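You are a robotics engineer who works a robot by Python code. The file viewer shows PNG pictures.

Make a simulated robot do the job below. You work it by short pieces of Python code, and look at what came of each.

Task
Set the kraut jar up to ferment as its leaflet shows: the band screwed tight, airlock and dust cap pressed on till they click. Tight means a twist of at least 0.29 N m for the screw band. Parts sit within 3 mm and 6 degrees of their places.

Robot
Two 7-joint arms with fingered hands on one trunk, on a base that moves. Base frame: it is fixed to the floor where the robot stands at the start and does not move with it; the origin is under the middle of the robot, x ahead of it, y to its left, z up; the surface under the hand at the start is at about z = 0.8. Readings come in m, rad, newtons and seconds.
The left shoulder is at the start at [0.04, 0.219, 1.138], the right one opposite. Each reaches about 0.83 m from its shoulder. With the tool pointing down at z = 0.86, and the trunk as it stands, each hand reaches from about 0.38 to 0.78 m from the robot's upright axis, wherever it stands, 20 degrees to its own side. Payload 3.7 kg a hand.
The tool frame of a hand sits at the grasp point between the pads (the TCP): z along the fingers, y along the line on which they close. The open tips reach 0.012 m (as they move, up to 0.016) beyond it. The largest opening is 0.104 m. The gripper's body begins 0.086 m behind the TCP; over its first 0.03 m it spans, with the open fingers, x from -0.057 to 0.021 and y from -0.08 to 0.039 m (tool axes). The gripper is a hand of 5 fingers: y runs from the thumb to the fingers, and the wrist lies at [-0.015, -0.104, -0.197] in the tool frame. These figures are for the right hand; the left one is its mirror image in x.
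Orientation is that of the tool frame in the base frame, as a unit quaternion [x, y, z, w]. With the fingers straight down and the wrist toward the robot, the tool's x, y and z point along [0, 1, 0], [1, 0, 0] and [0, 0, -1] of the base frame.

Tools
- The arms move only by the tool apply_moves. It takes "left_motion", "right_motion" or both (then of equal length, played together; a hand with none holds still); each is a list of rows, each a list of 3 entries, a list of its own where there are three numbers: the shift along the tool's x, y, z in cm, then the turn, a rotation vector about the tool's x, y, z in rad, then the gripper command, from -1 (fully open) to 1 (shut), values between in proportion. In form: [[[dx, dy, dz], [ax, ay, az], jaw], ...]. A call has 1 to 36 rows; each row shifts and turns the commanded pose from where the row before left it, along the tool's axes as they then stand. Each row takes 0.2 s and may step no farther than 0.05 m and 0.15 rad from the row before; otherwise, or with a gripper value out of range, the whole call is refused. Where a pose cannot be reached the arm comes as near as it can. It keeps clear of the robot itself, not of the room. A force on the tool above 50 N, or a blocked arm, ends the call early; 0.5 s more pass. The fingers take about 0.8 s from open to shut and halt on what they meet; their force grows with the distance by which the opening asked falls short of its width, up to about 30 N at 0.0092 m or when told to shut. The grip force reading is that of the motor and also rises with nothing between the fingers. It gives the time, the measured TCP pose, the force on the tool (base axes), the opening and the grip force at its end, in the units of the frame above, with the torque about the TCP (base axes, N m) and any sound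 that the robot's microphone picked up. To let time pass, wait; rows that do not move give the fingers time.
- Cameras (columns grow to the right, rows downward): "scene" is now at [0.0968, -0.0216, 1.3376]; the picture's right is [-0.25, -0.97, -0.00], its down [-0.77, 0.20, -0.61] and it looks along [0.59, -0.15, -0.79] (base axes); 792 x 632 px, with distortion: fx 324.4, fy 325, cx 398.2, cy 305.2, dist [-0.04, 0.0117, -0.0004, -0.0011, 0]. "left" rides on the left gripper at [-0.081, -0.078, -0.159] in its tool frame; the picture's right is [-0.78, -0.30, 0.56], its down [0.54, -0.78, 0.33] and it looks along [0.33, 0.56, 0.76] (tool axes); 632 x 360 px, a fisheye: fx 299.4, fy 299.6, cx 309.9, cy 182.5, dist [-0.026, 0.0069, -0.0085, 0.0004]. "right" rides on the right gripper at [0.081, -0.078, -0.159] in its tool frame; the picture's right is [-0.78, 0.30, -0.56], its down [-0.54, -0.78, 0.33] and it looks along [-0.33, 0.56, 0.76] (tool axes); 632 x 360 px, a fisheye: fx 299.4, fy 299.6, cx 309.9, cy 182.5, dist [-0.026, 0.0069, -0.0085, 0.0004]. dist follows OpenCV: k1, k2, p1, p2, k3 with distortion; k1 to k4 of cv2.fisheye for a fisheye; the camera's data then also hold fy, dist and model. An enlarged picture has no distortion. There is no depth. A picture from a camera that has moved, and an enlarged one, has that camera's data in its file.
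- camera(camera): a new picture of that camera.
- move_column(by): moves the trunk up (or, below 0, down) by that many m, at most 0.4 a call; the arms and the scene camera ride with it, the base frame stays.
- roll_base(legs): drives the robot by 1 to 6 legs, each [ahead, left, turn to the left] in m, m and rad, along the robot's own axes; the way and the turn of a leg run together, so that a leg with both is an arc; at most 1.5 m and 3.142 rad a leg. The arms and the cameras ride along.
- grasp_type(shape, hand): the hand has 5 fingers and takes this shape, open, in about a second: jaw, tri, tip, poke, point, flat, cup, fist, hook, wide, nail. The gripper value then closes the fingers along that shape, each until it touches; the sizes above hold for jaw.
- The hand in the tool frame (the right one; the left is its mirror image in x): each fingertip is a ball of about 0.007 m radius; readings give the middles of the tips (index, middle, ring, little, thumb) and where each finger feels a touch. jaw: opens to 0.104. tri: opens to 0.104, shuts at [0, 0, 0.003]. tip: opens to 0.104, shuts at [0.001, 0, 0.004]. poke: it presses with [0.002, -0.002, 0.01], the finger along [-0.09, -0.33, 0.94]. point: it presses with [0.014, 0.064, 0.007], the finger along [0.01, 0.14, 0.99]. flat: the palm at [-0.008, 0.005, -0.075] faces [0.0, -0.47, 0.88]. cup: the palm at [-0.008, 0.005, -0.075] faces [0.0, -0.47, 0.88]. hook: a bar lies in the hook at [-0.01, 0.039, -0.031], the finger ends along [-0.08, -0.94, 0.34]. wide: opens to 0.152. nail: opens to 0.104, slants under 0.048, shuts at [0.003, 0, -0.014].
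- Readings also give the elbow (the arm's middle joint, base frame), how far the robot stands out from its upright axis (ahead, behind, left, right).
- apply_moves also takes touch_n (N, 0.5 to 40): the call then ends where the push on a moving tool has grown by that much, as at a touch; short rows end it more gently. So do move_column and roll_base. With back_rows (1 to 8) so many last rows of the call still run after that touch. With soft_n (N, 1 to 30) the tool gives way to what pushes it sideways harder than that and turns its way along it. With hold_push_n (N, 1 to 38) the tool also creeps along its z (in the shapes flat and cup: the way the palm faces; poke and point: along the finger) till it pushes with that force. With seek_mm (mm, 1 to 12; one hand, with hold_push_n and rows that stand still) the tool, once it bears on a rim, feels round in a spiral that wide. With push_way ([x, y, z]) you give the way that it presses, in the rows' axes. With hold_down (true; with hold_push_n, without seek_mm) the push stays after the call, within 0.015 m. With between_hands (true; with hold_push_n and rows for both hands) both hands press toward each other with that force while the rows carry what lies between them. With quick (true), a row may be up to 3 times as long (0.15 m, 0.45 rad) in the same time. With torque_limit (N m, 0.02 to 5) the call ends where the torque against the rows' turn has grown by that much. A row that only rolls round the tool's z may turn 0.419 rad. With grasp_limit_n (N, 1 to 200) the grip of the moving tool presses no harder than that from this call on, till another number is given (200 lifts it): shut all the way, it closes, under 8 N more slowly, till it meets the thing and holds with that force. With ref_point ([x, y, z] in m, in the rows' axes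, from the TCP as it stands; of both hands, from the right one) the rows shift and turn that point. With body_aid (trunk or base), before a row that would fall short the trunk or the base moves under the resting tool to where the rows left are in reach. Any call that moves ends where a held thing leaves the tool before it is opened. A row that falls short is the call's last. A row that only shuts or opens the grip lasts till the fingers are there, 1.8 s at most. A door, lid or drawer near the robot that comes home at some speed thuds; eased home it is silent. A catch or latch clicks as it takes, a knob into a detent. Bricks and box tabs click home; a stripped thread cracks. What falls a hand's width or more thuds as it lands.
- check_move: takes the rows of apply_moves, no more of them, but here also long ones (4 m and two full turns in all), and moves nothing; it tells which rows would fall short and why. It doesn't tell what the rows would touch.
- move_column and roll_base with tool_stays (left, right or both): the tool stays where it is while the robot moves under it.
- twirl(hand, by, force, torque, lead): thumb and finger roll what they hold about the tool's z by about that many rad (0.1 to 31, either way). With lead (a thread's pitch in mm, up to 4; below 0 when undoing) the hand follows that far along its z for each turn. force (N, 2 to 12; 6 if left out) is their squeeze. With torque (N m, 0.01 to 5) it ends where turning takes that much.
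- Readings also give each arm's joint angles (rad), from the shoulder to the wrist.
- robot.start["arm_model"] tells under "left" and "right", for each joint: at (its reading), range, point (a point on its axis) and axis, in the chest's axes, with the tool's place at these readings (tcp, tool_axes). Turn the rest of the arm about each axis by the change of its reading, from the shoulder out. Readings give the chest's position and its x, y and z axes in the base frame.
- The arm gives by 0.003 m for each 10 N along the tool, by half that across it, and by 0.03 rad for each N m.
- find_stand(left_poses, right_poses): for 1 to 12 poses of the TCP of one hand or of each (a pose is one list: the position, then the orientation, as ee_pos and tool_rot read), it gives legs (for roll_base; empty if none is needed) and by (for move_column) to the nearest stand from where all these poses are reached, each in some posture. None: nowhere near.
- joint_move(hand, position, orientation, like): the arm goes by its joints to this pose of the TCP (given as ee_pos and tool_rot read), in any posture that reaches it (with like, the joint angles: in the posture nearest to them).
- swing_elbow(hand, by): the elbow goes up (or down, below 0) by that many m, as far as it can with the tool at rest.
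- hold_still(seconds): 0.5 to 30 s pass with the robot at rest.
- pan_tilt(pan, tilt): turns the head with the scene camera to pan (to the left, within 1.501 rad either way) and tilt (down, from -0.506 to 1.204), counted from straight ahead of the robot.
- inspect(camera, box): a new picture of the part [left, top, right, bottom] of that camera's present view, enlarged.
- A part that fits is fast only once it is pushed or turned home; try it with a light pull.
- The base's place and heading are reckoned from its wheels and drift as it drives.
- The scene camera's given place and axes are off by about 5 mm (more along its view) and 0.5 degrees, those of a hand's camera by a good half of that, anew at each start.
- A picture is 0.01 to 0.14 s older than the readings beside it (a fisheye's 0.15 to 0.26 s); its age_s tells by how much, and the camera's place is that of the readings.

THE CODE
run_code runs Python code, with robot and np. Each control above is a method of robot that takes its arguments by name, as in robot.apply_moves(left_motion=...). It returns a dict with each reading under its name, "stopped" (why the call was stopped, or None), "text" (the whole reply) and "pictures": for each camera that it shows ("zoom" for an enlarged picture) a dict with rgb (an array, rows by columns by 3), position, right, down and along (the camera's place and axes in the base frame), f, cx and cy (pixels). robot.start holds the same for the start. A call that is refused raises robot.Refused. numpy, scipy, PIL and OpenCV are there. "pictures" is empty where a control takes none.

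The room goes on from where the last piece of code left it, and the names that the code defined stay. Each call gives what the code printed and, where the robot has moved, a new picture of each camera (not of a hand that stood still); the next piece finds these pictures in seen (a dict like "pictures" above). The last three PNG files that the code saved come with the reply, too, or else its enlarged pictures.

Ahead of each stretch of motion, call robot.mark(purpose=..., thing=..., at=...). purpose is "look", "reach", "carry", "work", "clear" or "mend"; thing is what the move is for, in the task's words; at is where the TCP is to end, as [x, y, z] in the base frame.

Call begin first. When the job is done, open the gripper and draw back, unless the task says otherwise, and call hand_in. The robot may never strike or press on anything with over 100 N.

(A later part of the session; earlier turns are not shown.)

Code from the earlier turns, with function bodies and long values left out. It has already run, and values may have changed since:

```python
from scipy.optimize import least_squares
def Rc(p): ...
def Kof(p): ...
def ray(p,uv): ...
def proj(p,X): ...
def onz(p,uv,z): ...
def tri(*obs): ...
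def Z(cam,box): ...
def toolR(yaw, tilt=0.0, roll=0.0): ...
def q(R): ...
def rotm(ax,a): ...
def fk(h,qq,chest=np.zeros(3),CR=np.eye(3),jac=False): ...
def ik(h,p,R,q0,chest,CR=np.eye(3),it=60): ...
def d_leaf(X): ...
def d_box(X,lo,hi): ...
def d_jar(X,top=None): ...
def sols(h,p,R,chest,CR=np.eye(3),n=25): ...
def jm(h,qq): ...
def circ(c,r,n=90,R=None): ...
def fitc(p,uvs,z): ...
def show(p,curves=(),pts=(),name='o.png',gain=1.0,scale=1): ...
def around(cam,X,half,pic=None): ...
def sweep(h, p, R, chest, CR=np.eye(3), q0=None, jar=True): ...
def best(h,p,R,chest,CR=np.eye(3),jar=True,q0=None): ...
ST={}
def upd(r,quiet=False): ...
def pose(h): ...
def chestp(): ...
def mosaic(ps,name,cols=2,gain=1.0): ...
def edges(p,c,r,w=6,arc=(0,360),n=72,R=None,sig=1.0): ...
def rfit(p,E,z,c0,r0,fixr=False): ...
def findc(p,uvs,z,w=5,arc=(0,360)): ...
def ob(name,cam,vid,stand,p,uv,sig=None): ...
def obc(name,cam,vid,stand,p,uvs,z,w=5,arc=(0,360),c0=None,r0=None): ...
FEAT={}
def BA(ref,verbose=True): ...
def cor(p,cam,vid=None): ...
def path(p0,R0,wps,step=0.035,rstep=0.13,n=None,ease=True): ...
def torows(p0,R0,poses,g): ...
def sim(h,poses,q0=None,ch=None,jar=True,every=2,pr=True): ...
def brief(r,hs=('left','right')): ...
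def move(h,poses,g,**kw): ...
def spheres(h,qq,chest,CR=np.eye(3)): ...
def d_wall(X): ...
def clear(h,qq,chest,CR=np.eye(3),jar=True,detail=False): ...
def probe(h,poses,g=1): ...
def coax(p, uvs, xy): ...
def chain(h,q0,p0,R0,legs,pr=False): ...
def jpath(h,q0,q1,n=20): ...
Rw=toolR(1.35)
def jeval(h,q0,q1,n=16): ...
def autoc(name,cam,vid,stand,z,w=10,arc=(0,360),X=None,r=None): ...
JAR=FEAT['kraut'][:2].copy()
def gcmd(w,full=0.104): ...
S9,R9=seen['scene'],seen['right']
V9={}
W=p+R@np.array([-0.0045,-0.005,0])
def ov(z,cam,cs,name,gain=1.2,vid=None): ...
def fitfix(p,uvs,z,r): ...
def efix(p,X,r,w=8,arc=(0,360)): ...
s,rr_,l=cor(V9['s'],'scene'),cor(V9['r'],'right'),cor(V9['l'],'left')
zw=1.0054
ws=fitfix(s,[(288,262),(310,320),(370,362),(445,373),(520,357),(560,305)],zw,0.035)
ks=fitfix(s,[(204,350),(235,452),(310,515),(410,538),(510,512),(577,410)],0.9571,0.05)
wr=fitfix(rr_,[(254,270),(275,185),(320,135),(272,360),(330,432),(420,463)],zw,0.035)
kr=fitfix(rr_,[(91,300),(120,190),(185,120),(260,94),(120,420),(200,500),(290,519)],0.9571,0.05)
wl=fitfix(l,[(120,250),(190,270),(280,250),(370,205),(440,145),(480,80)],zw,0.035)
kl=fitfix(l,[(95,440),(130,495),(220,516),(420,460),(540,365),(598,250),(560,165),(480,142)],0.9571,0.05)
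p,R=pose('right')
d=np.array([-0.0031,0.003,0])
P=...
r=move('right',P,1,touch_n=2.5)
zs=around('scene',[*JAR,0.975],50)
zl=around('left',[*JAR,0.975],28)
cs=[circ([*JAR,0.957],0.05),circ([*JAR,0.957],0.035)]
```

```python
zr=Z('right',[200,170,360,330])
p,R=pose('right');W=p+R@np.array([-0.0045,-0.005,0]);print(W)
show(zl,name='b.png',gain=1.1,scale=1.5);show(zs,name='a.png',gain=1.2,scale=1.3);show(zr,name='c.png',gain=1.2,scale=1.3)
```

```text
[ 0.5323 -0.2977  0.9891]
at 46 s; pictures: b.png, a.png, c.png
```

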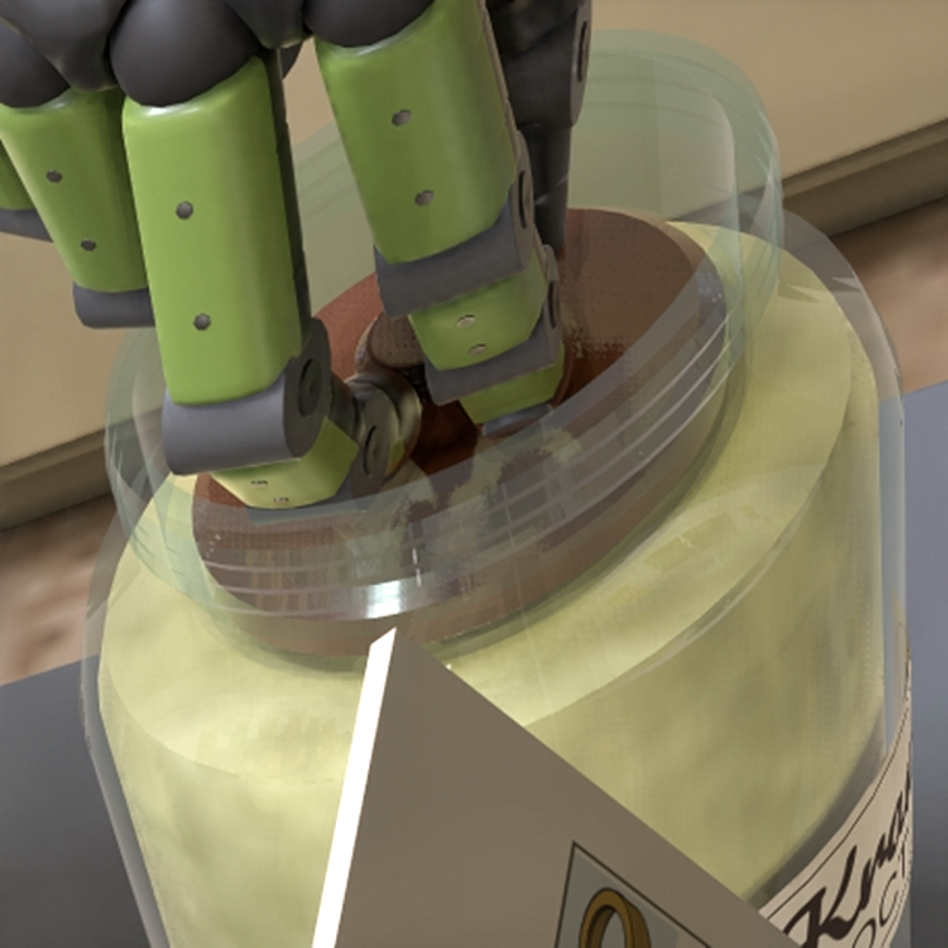

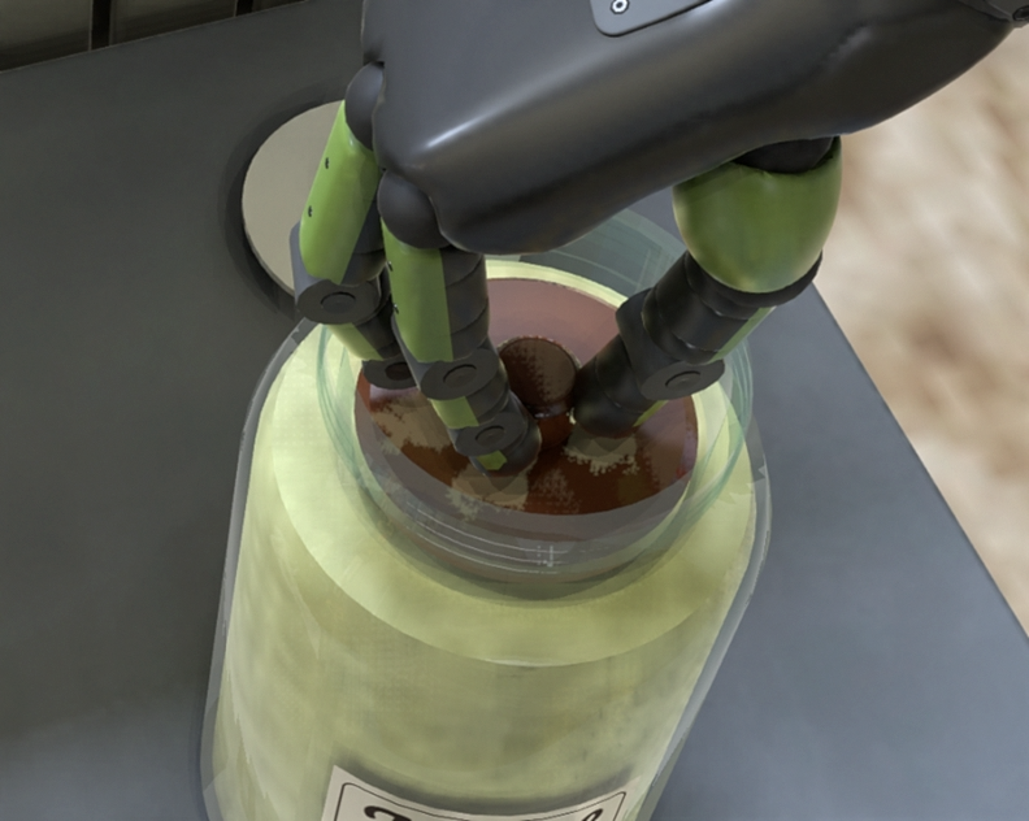

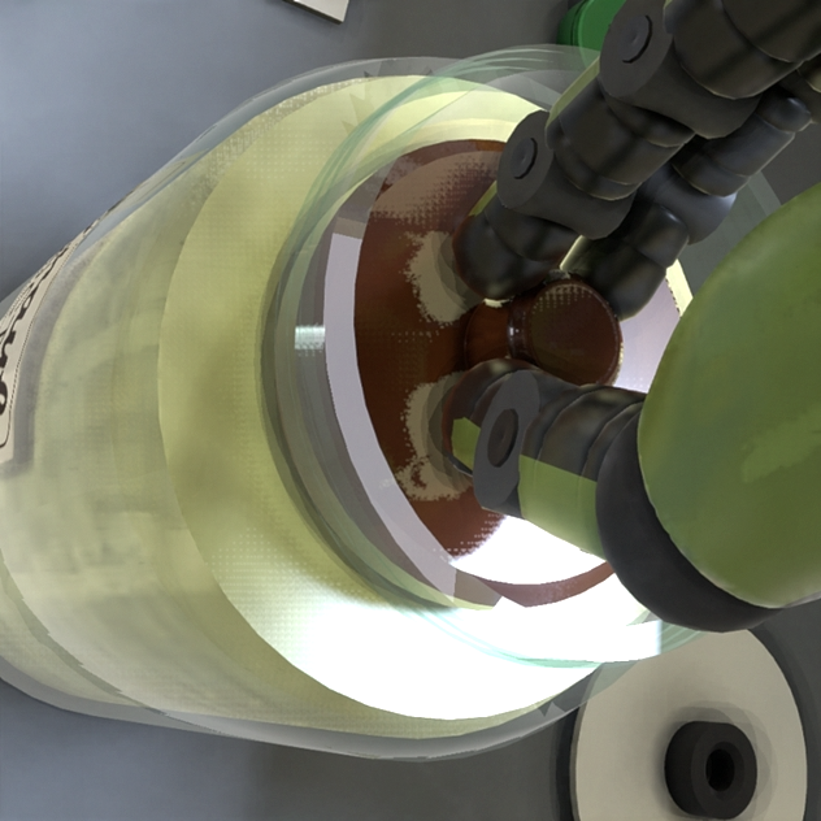

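```python
l=cor(zl,'left');s=cor(zs,'scene')
kl=fitfix(l,np.array([(100,680),(150,750),(270,778),(620,690),(780,550),(850,380),(800,260),(700,222)])/1.5,0.9571,0.05);print(kl)
print('weight bottom from left',coax(l,np.array([(250,640),(330,657),(450,640),(560,585),(660,490),(722,380),(200,570)])/1.5,kl[0]))
ks=fitfix(s,np.array([(274,440),(310,550),(410,635),(535,664),(660,630),(752,500)])/1.3,0.9571,0.05);print(ks)
print('weight top edge from scene',coax(s,np.array([(697,440),(650,320),(520,279),(357,410)])/1.3,ks[0]),'bottom',coax(s,np.array([(400,530),(470,572),(540,583),(620,565)])/1.3,ks[0]))
r=upd(robot.hold_still(seconds=0.5),True);print(r['right_mean force'],r['right_touch'])
```

```text
(array([ 0.5339, -0.2933]), 0.0013)
weight bottom from left (array([0.9648, 0.0342]), 0.0008)
(array([ 0.5334, -0.2975]), 0.0007)
weight top edge from scene (array([0.9732, 0.0347]), 0.0021) bottom (array([0.7849, 0.0814]), 0.0143)
[-0.71, -1.04, -0.13] [[0.0036, -0.0001, 0.0028], [-0.0088, 0.0039, 0.0044], None, None, [-0.0012, -0.0139, 0.0033]]
at 46 s; pictures: scene
```

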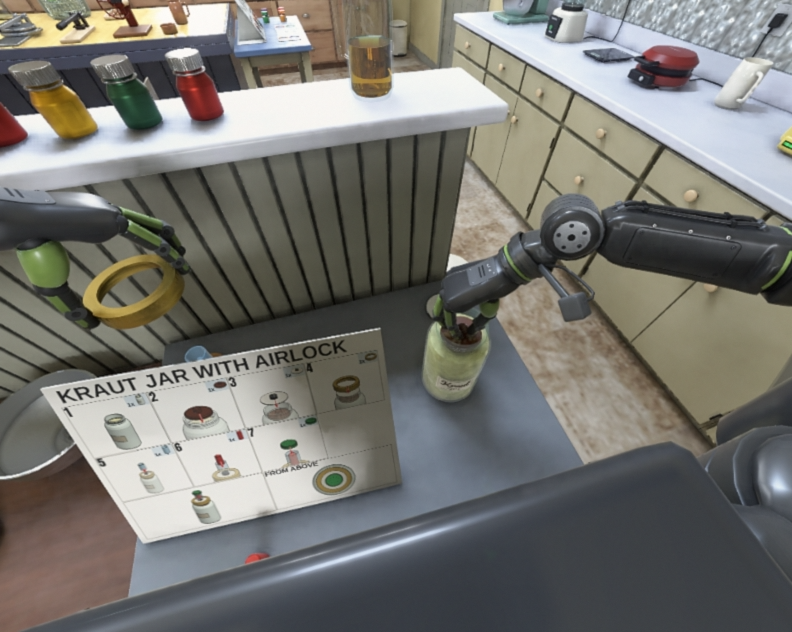

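```python
rr_=cor(zr,'right');p,R=pose('right')
for nm,a,b in [('thumb dip',(680,381),(503,438)),('index dip',(490,433),(524,160)),('index pip',(460,374),(637,40))]:
    X,e=tri((s,np.array(a)/1.3),(rr_,np.array(b)/1.3));print(nm,R.T@(X-p),e,X)
for nm,a,b in [('mid dip',(392,375),(374,443)),('mid pip',(338,300),(311,385))]:
    X,e=tri((s,np.array(a)/1.3),(l,np.array(b)/1.5));print(nm,R.T@(X-p),e,X)
print('rim centre in tool',R.T@(np.array([*JAR,0.9935])-p))
```

```text
thumb dip [ 0.0102 -0.0276 -0.0172] [0.0, 0.0] [ 0.513  -0.3165  1.0063]
index dip [ 0.0179  0.0092 -0.0117] [0.0002, 0.0002] [ 0.5135 -0.279   1.0006]
index pip [ 0.0196  0.0184 -0.0351] [0.0001, 0.0001] [ 0.5137 -0.2695  1.024 ]
mid dip [-0.0018  0.0249 -0.0042] [0.0008, 0.0008] [ 0.5361 -0.2678  0.9931]
mid pip [-0.0027  0.038  -0.0275] [0.0002, 0.0002] [ 0.5398 -0.2552  1.0164]
rim centre in tool [-0.0055 -0.0049 -0.0045]
at 46 s; pictures: none, as the robot has not moved
```

```python
robot.mark(purpose='clear',thing='weight',at=[0.527,-0.299,1.035])
Z3=[0,0,0]
rows=[[[0,-0.2,0.3],Z3,1],[[0,-0.05,0],Z3,gcmd(0.006)],[[0,-0.1,0],Z3,gcmd(0.0105)],[[0,-0.15,0],Z3,gcmd(0.015)],[[0,-0.15,0],Z3,gcmd(0.0195)],[[0,-0.15,-0.2],Z3,gcmd(0.025)],[[0,0,0],Z3,gcmd(0.025)]]
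r=upd(robot.apply_moves(right_motion=rows),True);brief(r,['right']);print(r['right_fingertips'])
zs=around('scene',[*JAR,0.975],50);zr=Z('right',[200,170,360,330])
cs=[circ([*JAR,0.957],0.05),circ([*JAR,0.9645],0.035),circ([*JAR,0.9835],0.0078)]
ov(zs,'scene',cs,'a.png');ov(zr,'right',cs,'b.png')
```

```text
stopped: None t 48.3
right p [ 0.5268 -0.3007  0.9901] yaw 1.352 z [ 0.002 -0.002 -1.   ] F [-1.0, -4.4, 2.2] M [0.11, -0.03, -0.01] w 0.0272 g 6.7 q [1.477, 1.286, -1.59, 2.218, 1.787, -0.916, -0.529] elb [0.3281, -0.6285, 1.2074]
   left_touch : [[-0.0043, 0.0468, -0.0009], [0.0111, 0.0478, 0.0034], [0.0248, 0.0445, 0.0003], None, [0.0002, -0.045, 0.0013]]
   right_touch : [None, [-0.0088, 0.0428, -0.0071], None, None, [0.0024, -0.0337, -0.007]]
   right joints allow a turn about the tool's z of : [0.698, -3.142]
[[0.0082, 0.0189, 0.0036], [-0.0082, 0.0188, 0.0035], [-0.0255, -0.0061, -0.0565], [-0.0368, -0.0076, -0.0634], [0.0001, -0.02, 0.0021]]
at 48 s; pictures: scene, right, a.png, b.png
```

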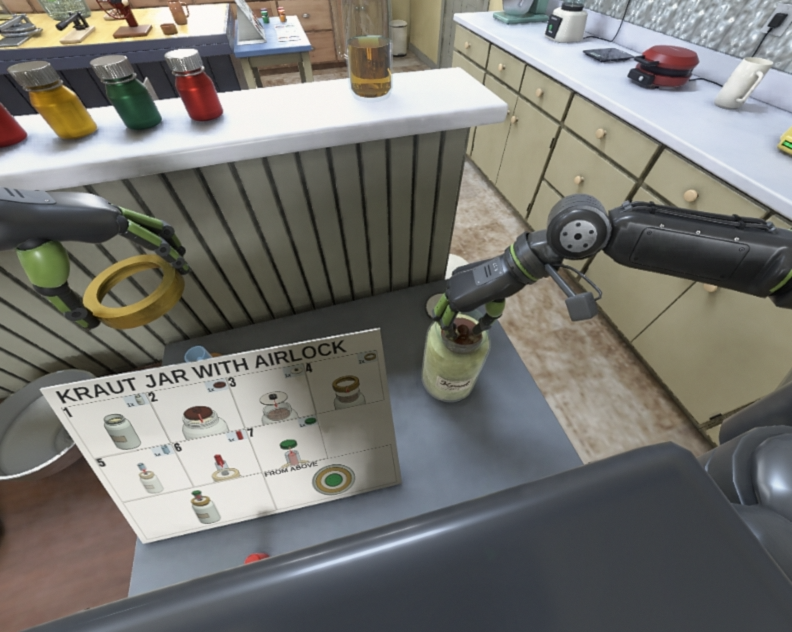

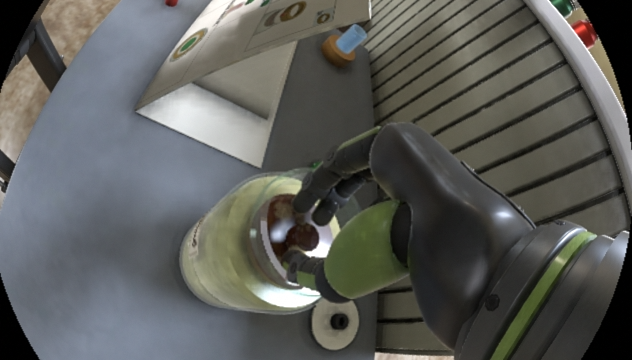

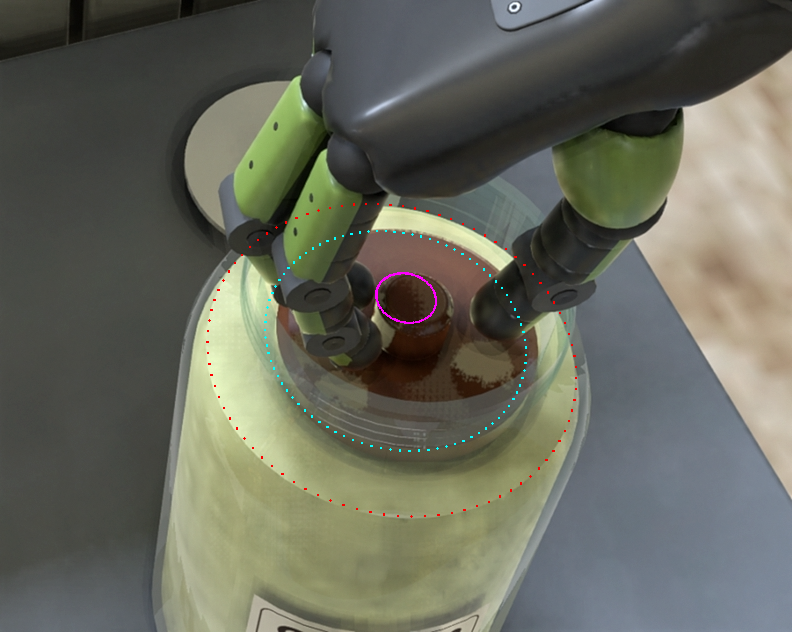

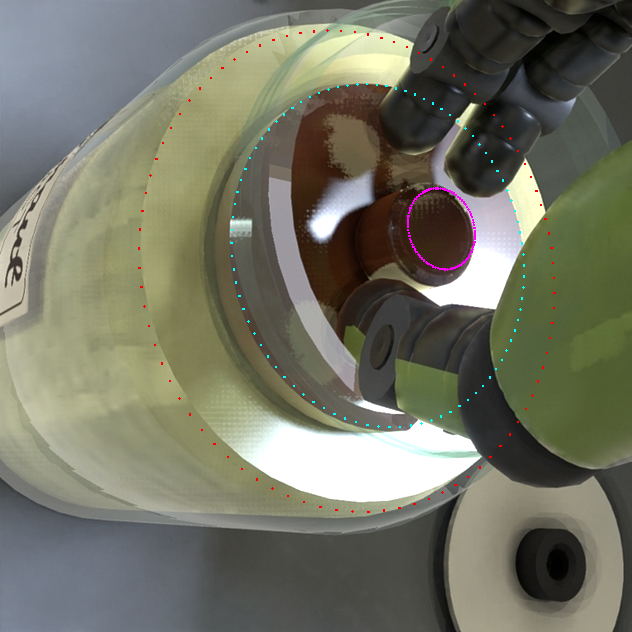

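```python
zl=around('left',[*JAR,0.975],28)
show(zs,name='a.png',gain=1.6,scale=1.5);show(zr,name='b.png',gain=1.6,scale=1.5);show(zl,name='c.png',gain=1.2,scale=1.5)
```

```text
at 48 s; pictures: a.png, b.png, c.png
```

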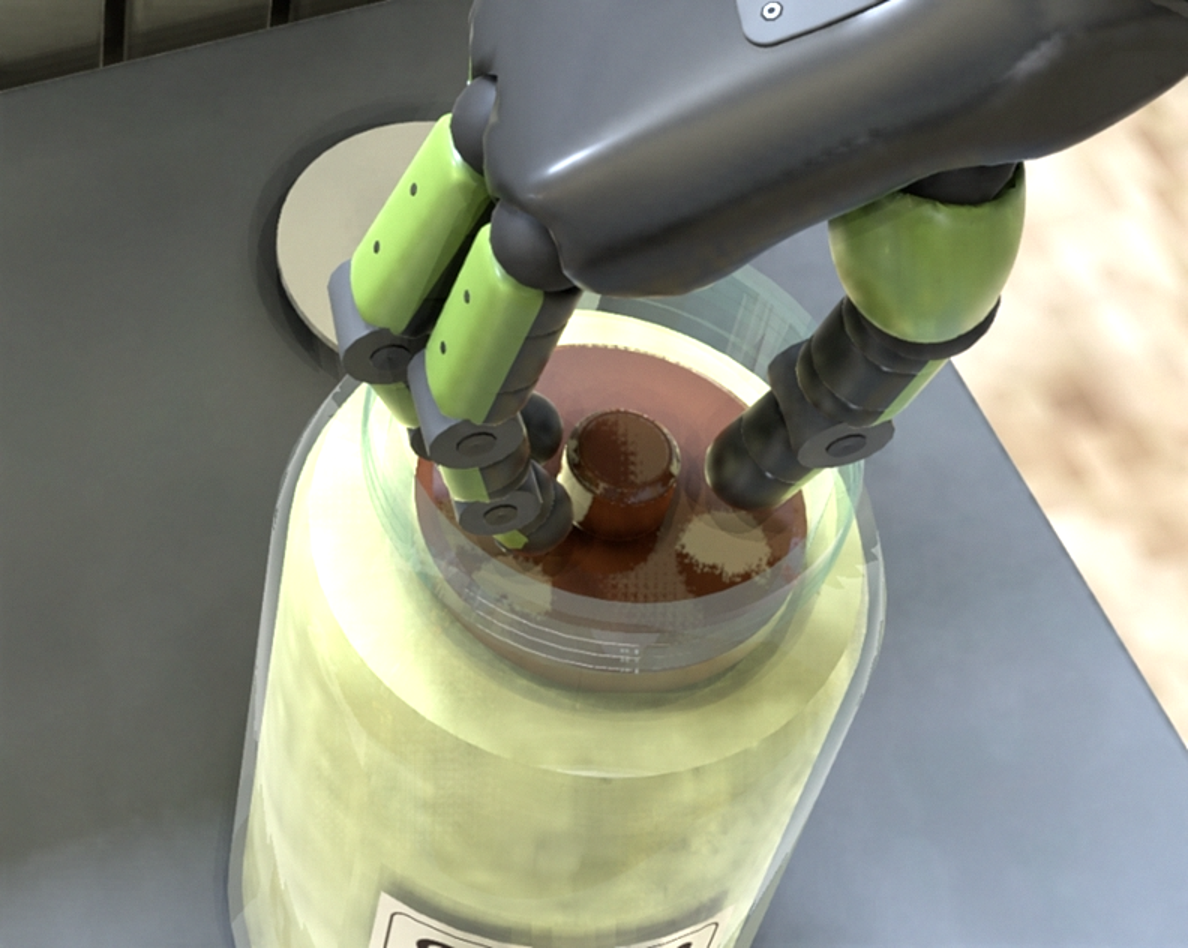

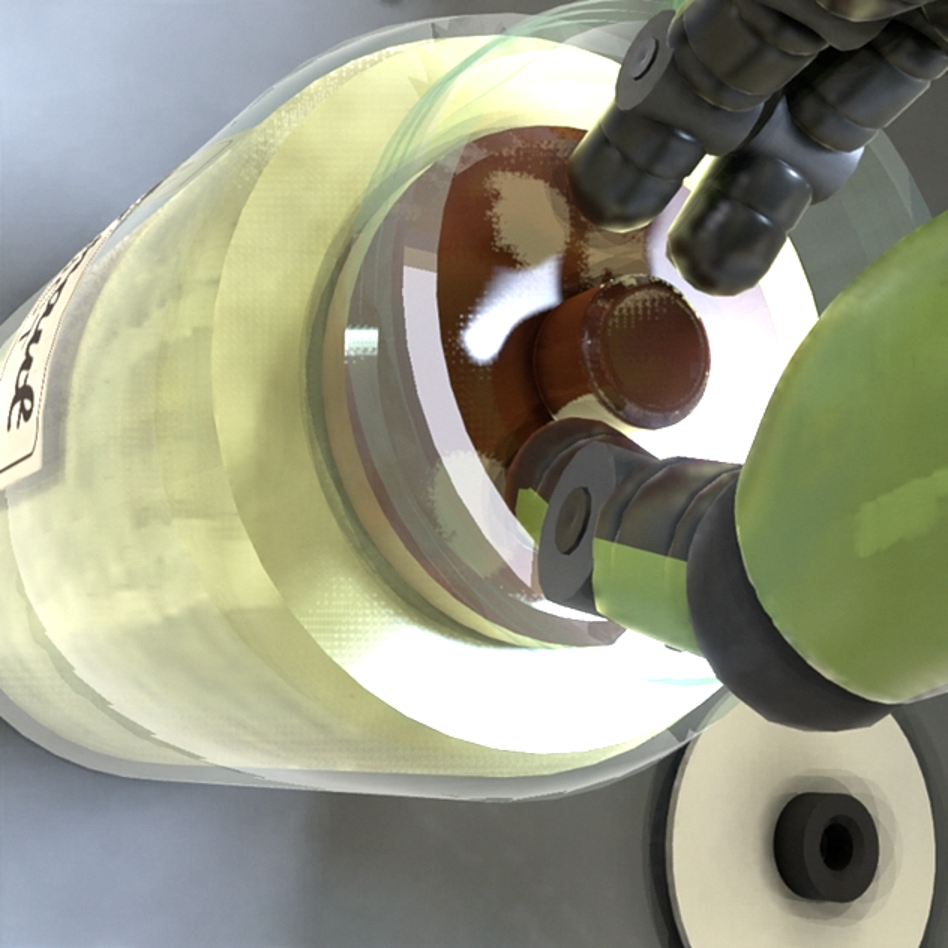

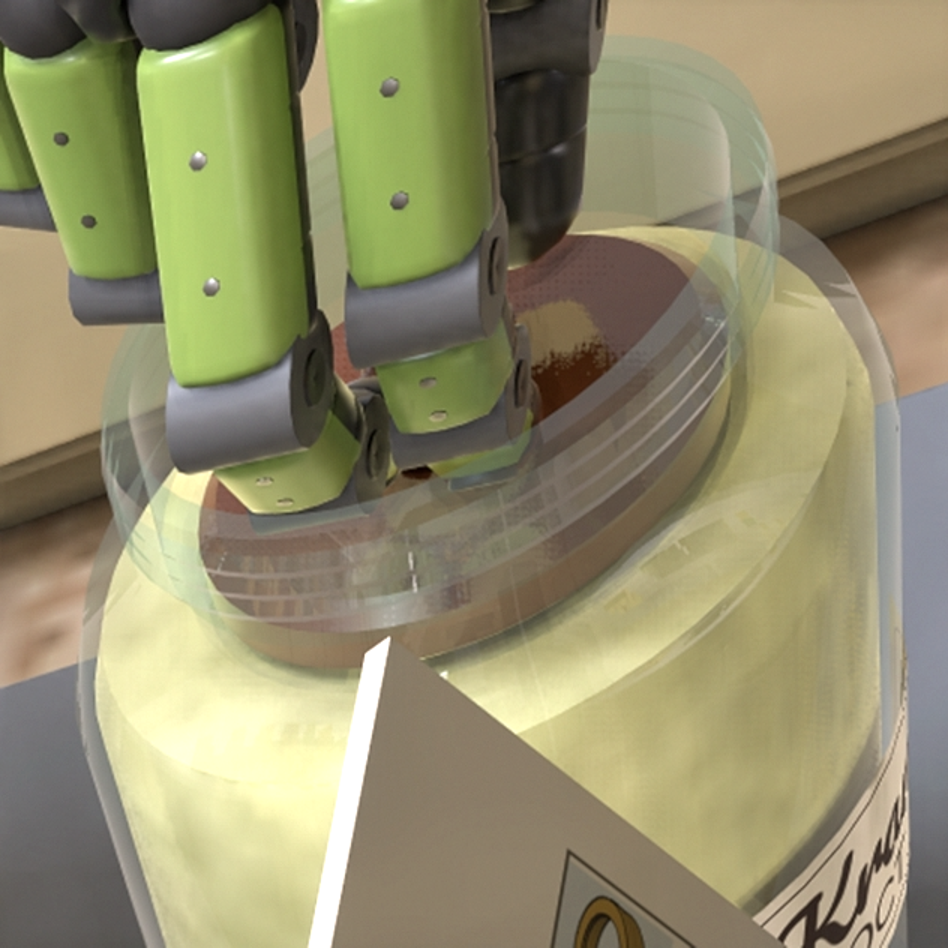

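```python
s,rr_,l=cor(zs,'scene'),cor(zr,'right'),cor(zl,'left')
A15=lambda x:(np.array(x,float)+0.5)/1.5-0.5
ks=efix(s,[*JAR,0.9571],0.05,6,(120,270));kr=efix(rr_,[JAR[0],JAR[1]+0.002,0.9571],0.05,8,(90,270))
kl=fitfix(l,A15([(97,680),(150,752),(270,780),(620,690),(780,545),(846,380),(795,262),(660,226)]),0.9571,0.05)
print(ks,kr,kl)
kn=0.9571+0.0268
print('scene knob',onz(s,A15((624,448)),kn)[:2]-ks[0],'right knob',onz(rr_,A15((654,345)),kn)[:2]-kr[0])
print('tri',tri((s,A15((624,448))),(rr_,A15((654,345)))))
print('left bottom',fitfix(l,A15([(235,640),(330,668),(440,656),(560,605),(660,520),(722,420)]),0.9575,0.035)[0]-kl[0])
print('scene bottom',fitfix(s,A15([(470,622),(540,672),(630,690),(720,668)]),0.9575,0.035)[0]-ks[0])
print('right bottom',fitfix(rr_,A15([(327,370),(340,470),(400,575),(480,632),(345,265)]),0.9575,0.035)[0]-kr[0])
```

```text
(array([ 0.533 , -0.2971]), 0.98) (array([ 0.533 , -0.2959]), 0.98) (array([ 0.5344, -0.2956]), 0.0013)
scene knob [-0.0008 -0.0029] right knob [-0.0013 -0.0027]
tri (array([ 0.5309, -0.2992,  0.9857]), [0.0003, 0.0003])
left bottom [-0.0002 -0.0059]
scene bottom [ 0.0007 -0.0049]
right bottom [ 0.0003 -0.0025]
at 48 s; pictures: none, as the robot has not moved
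```

```python
robot.mark(purpose='mend',thing='weight',at=[0.539,-0.265,0.986])
p,R=pose('right');JC=np.array([0.5325,-0.2967,0])
T=JC+Rw[:,1]*0.025+Rw[:,0]*0.001
P=[(p+[0,0,0.008],Rw),(p+[0,0,0.02],Rw),(p+[0.002,0.004,0.028],Rw),((p+T)/2*[1,1,0]+[0,0,1.02],Rw),(T+[0,0,1.02],Rw),(T+[0,0,1.016],Rw),(T+[0,0,1.010],Rw)]
g=[gcmd(w) for w in(0.025,0.025,0.04,0.062,0.085,0.085,0.085)]
r=move('right',P,g);print(r['right_fingertips'])
p,R=pose('right');th=p+R@np.array(r['right_fingertips'][4]);print('thumb',th,Rw.T@(th-JC))
zs=around('scene',[*JAR,0.985],50);zr=around('right',[*JAR,0.985],80)
cs=[circ([*JAR,0.957],0.05),circ([*JAR,0.9855],0.0078),circ([*JAR,0.995],0.038),circ([th[0],th[1],0.995],0.008)]
ov(zs,'scene',cs,'a.png');ov(zr,'right',cs,'b.png')
```

```text
stopped: stopped in row 2 (right hand): the held thing left the tool; the commanded pose is now the measured one t 49.0
right p [ 0.5272 -0.2995  0.989 ] yaw 1.354 z [-0.    -0.004 -1.   ] F [0.7, -1.3, 1.8] M [0.07, -0.05, -0.04] w 0.0237 g 0.1 q [1.475, 1.286, -1.588, 2.218, 1.789, -0.918, -0.529] elb [0.3281, -0.6285, 1.2074]
   left_touch : [[-0.0051, 0.0468, -0.0001], [0.0107, 0.0482, 0.0049], [0.0251, 0.0443, 0.0004], None, [0.0, -0.0441, 0.0015]]
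   right_touch : [None, [-0.0094, 0.0417, -0.0072], None, None, None]
   right joints allow a turn about the tool's z of : [0.698, -3.142]
   stopped in row 2 (right hand) : the held thing left the tool; the commanded pose is now the measured one
[[0.0079, 0.0194, 0.0049], [-0.0092, 0.0188, 0.0044], [-0.0248, -0.0067, -0.0552], [-0.0362, -0.0088, -0.0621], [-0.0002, -0.0213, 0.0036]]
thumb [ 0.5228 -0.3204  0.9855] [ 0.0043 -0.0252 -0.9855]
at 49 s; pictures: scene, right, a.png, b.png
```

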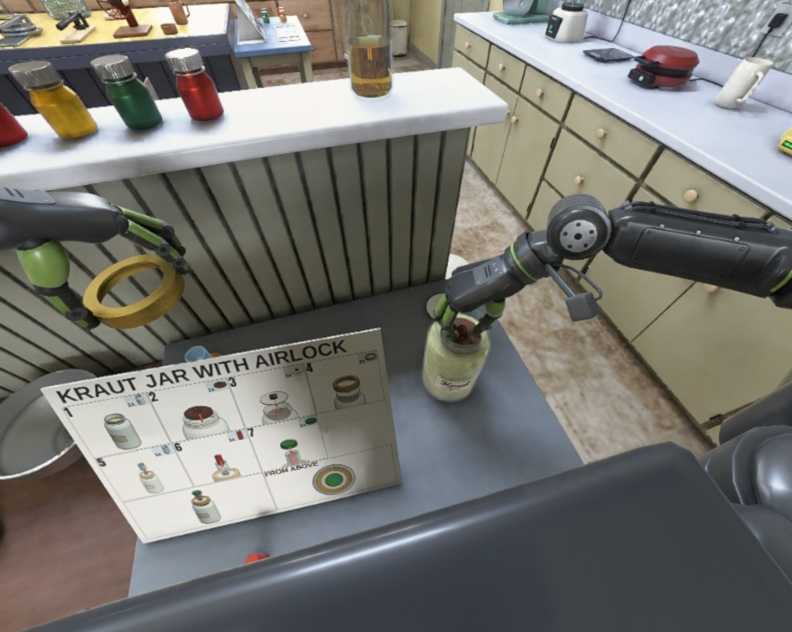

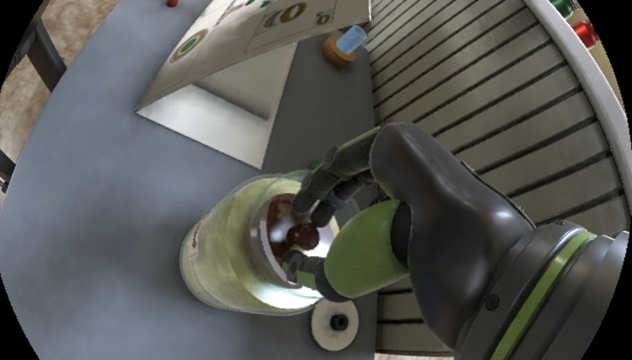

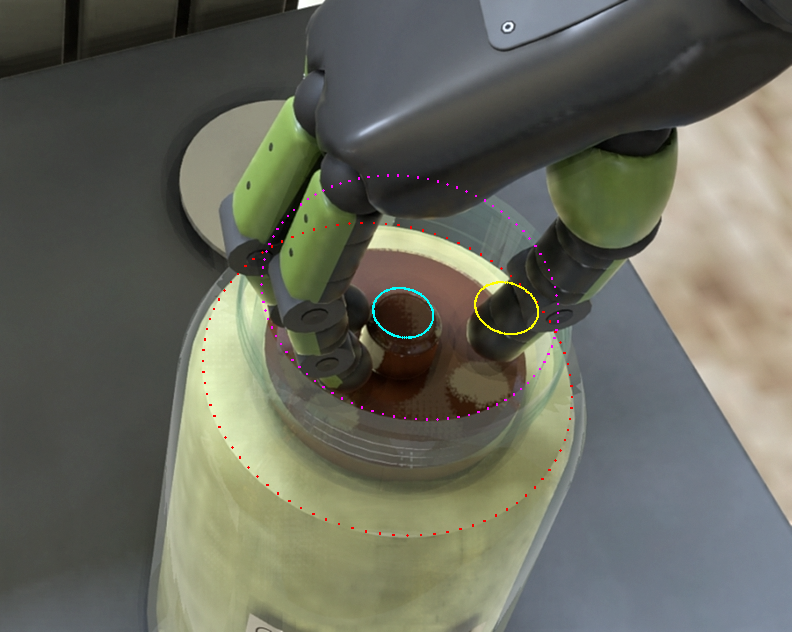

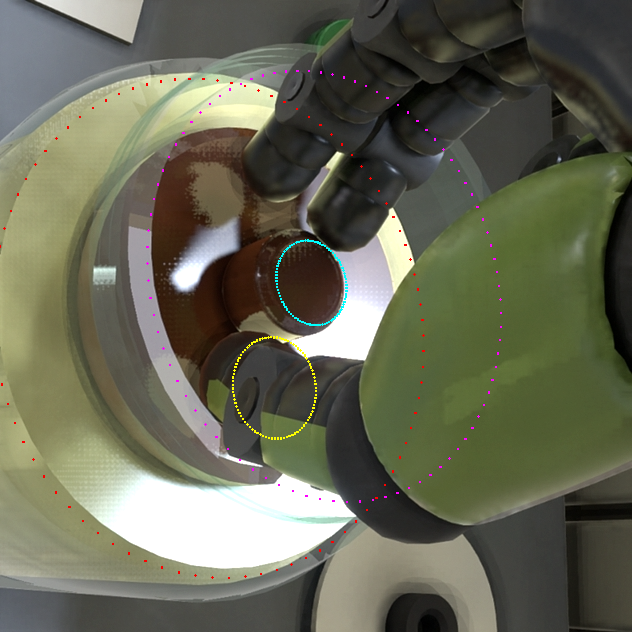

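```python
zl=around('left',[*JAR,0.975],28)
show(zs,name='a.png',gain=1.6,scale=1.5);show(zr,name='b.png',gain=1.8,scale=1.5);show(zl,name='c.png',gain=1.2,scale=1.5)
```

```text
at 49 s; pictures: a.png, b.png, c.png
```

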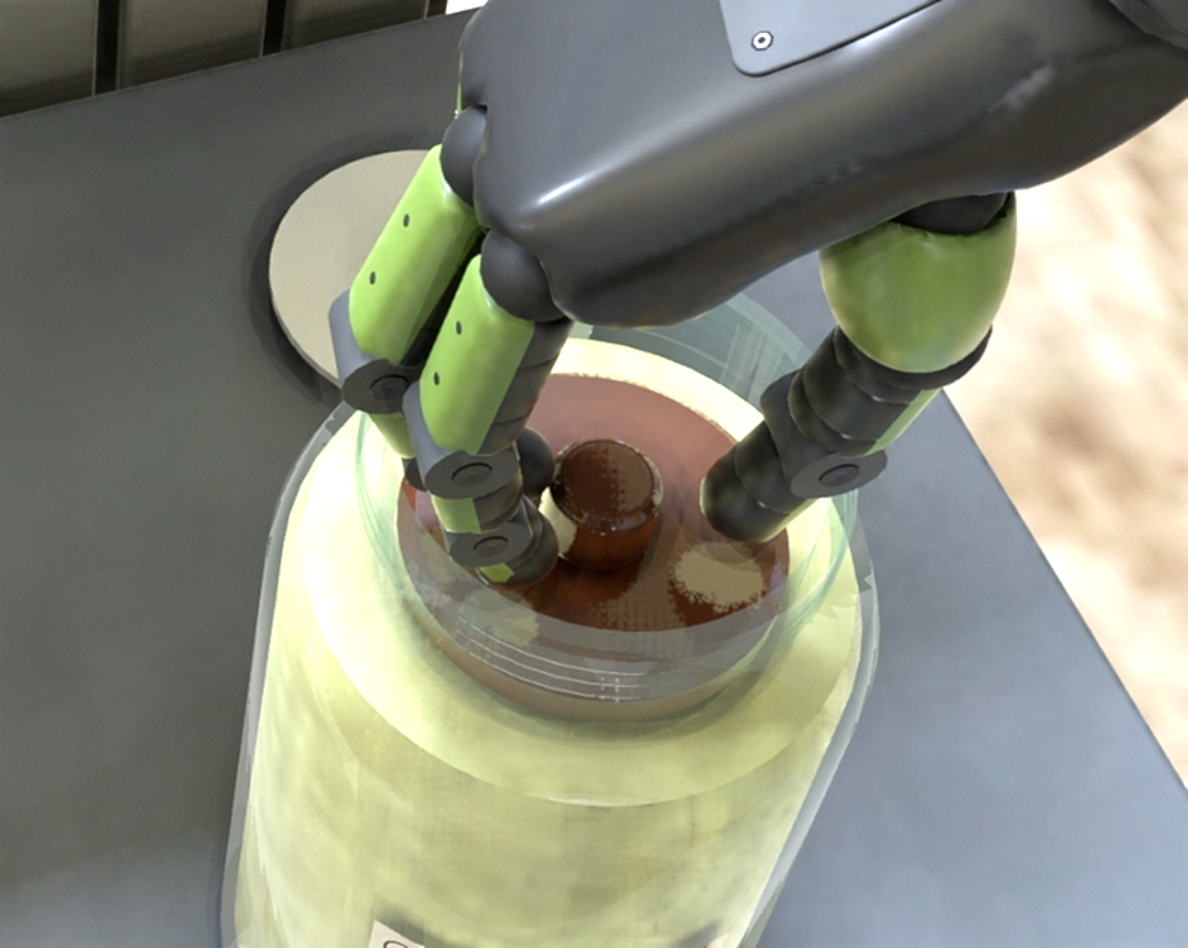

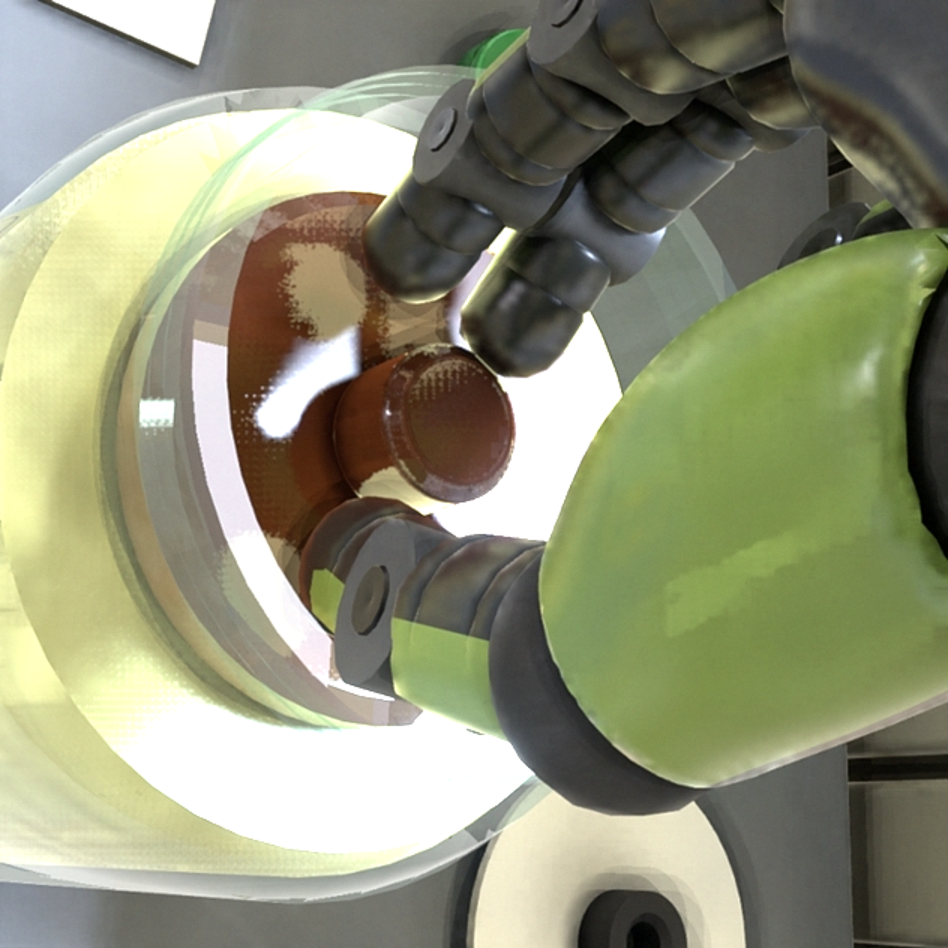

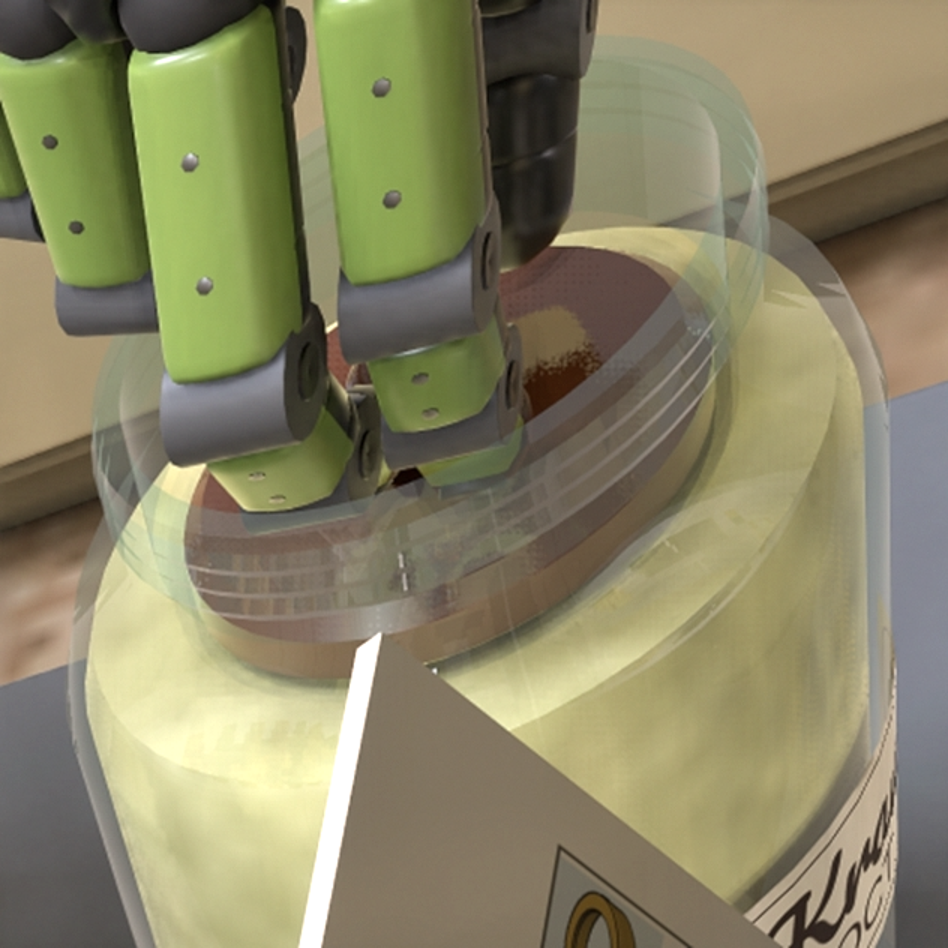

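```python
s,rr_,l=cor(zs,'scene'),cor(zr,'right'),cor(zl,'left')
ks=efix(s,[*JAR,0.9571],0.05,6,(120,270));kr=efix(rr_,[JAR[0],JAR[1]+0.001,0.9571],0.05,8,(90,270))
kl=fitfix(l,A15([(88,680),(140,752),(262,783),(612,690),(772,545),(836,380),(787,262),(650,227)]),0.9571,0.05)
print(ks,kr,kl)
X,e=tri((s,A15((607,478))),(rr_,A15((459,418))));print('tri',X,e)
for kn in (0.9839,0.9855): print('scene knob',onz(s,A15((607,478)),kn)[:2]-ks[0],'right knob',onz(rr_,A15((459,418)),kn)[:2]-kr[0])
for zb_ in (0.9575,0.9595):
  print('left bottom',fitfix(l,A15([(220,650),(315,679),(440,662),(545,615),(645,530),(706,430)]),zb_,0.035)[0]-kl[0],
  'scene bottom',fitfix(s,A15([(453,650),(523,700),(613,720),(703,698)]),zb_,0.035)[0]-ks[0],
  'right bottom',fitfix(rr_,A15([(120,445),(133,545),(195,650),(275,712),(138,335)]),zb_,0.035)[0]-kr[0])
```

```text
(array([ 0.533, -0.297]), 0.97) (array([ 0.5335, -0.296 ]), 0.98) (array([ 0.5339, -0.2948]), 0.0012)
tri [ 0.5316 -0.2974  0.9855] [0.0002, 0.0002]
scene knob [-0.0006 -0.001 ] right knob [-0.0007 -0.0008]
scene knob [-0.0016 -0.0004] right knob [-0.0017 -0.0014]
left bottom [ 0.0005 -0.0043] scene bottom [ 0.001  -0.0034] right bottom [ 0.0005 -0.0005]
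left bottom [ 0.0001 -0.0023] scene bottom [-0.     -0.0027] right bottom [-0.0002 -0.0009]
at 49 s; pictures: none, as the robot has not moved
```

```python
robot.mark(purpose='reach',thing='lid',at=[0.705,-0.346,0.821])
G=FEAT['grom'];p,R=pose('right');Rl=toolR(1.3)
P=path(p,R,[(p+[0,0,0.022],Rw),([0.56,-0.315,1.035],Rw),([0.635,-0.34,1.015],Rl),([0.688,-0.346,0.93],Rl),([G[0],G[1],0.855],Rl)],step=0.03)
sim('right',P,jar=2,every=2)
g=[gcmd(0.025)]*3+[gcmd(0.042)]*(len(P)-3)
r=move('right',P,g);print(r['right_fingertips'])
```

```text
0 True [ 0.527 -0.3    1.   ] [ 1.49  1.29 -1.57  2.22  1.82 -0.94 -0.53] elb [ 0.33 -0.63  1.21] {}
2 True [ 0.556 -0.313  1.035] [ 1.56  1.26 -1.52  2.1   1.93 -1.05 -0.6 ] elb [ 0.34 -0.62  1.22] {}
4 True [ 0.611 -0.334  1.025] [ 1.53  1.17 -1.52  1.87  1.97 -1.07 -0.72] elb [ 0.36 -0.61  1.22] {}
6 True [ 0.654 -0.343  0.997] [ 1.48  1.08 -1.54  1.68  1.99 -1.05 -0.83] elb [ 0.39 -0.6   1.21] {}
8 True [ 0.684 -0.346  0.942] [ 1.38  0.98 -1.56  1.51  2.   -0.99 -0.96] elb [ 0.41 -0.58  1.19] {}
10 True [ 0.7   -0.346  0.887] [ 1.28  0.9  -1.57  1.36  2.02 -0.93 -1.08] elb [ 0.43 -0.56  1.16] {'wall': 0.025}
12 True [ 0.704 -0.345  0.855] [ 1.22  0.85 -1.56  1.28  2.04 -0.9  -1.15] elb [ 0.43 -0.55  1.14] {'wall': 0.021}
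stopped: None t 52.1
right p [ 0.7044 -0.3423  0.8549] yaw 1.298 z [ 0.003  0.004 -1.   ] F [-0.8, -0.2, -0.6] M [0.02, 0.02, -0.01] w 0.042 g 0.1 q [1.208, 0.855, -1.536, 1.295, 2.011, -0.899, -1.131] elb [0.4314, -0.5535, 1.1411]
   left_touch : [[-0.0055, 0.0474, -0.0004], [0.0107, 0.048, 0.0033], [0.0253, 0.0437, 0.0003], None, [0.0002, -0.0455, 0.0017]]
   right joints allow a turn about the tool's z of : [0.524, -1.92]
[[0.0083, 0.0281, 0.0043], [-0.0098, 0.0282, 0.0044], [-0.0248, -0.0067, -0.0552], [-0.0362, -0.0088, -0.0621], [0.0004, -0.0297, 0.0033]]
at 52 s; pictures: scene, right
```

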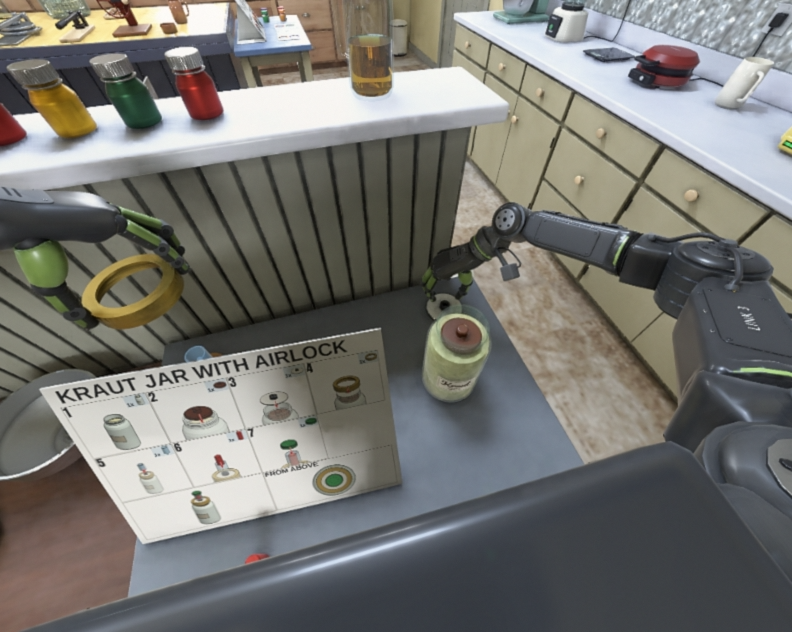

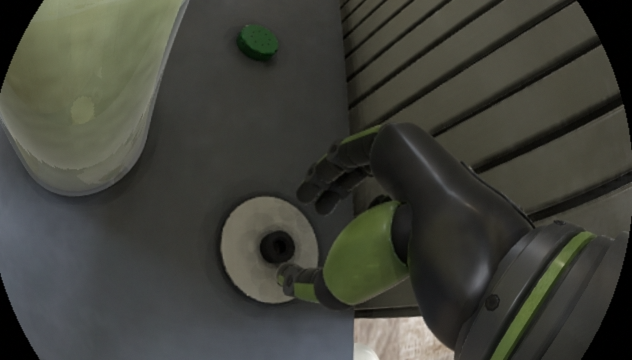

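```python
V10={};V10['s']=around('scene',[*JAR,0.975],50);V10['r']=Z('right',[210,175,350,315]);V10['l']=around('left',[*JAR,0.975],28);V10['c']=around('right',FEAT['cap'],28)
p,R=pose('right');tips=p+np.array(ST['right_fingertips'])@R.T
zc=cor(V10['r'],'right')
show(zc,[circ(G,0.0124),circ(FEAT['lid'],0.042)]+[circ(t,0.007,R=Rc(zc),n=30) for t in tips[[0,1,4]]],name='b.png',gain=1.3)
cs=[circ([*JAR,0.957],0.05),circ([*JAR,0.9845],0.0078),circ([*JAR,0.9705],0.0322),circ([*JAR,0.995],0.042)]
show(cor(V10['s'],'scene'),cs,name='a.png',scale=1.5);show(cor(V10['l'],'left'),cs,name='c.png',scale=1.5)
```

```text
at 52 s; pictures: b.png, a.png, c.png
```

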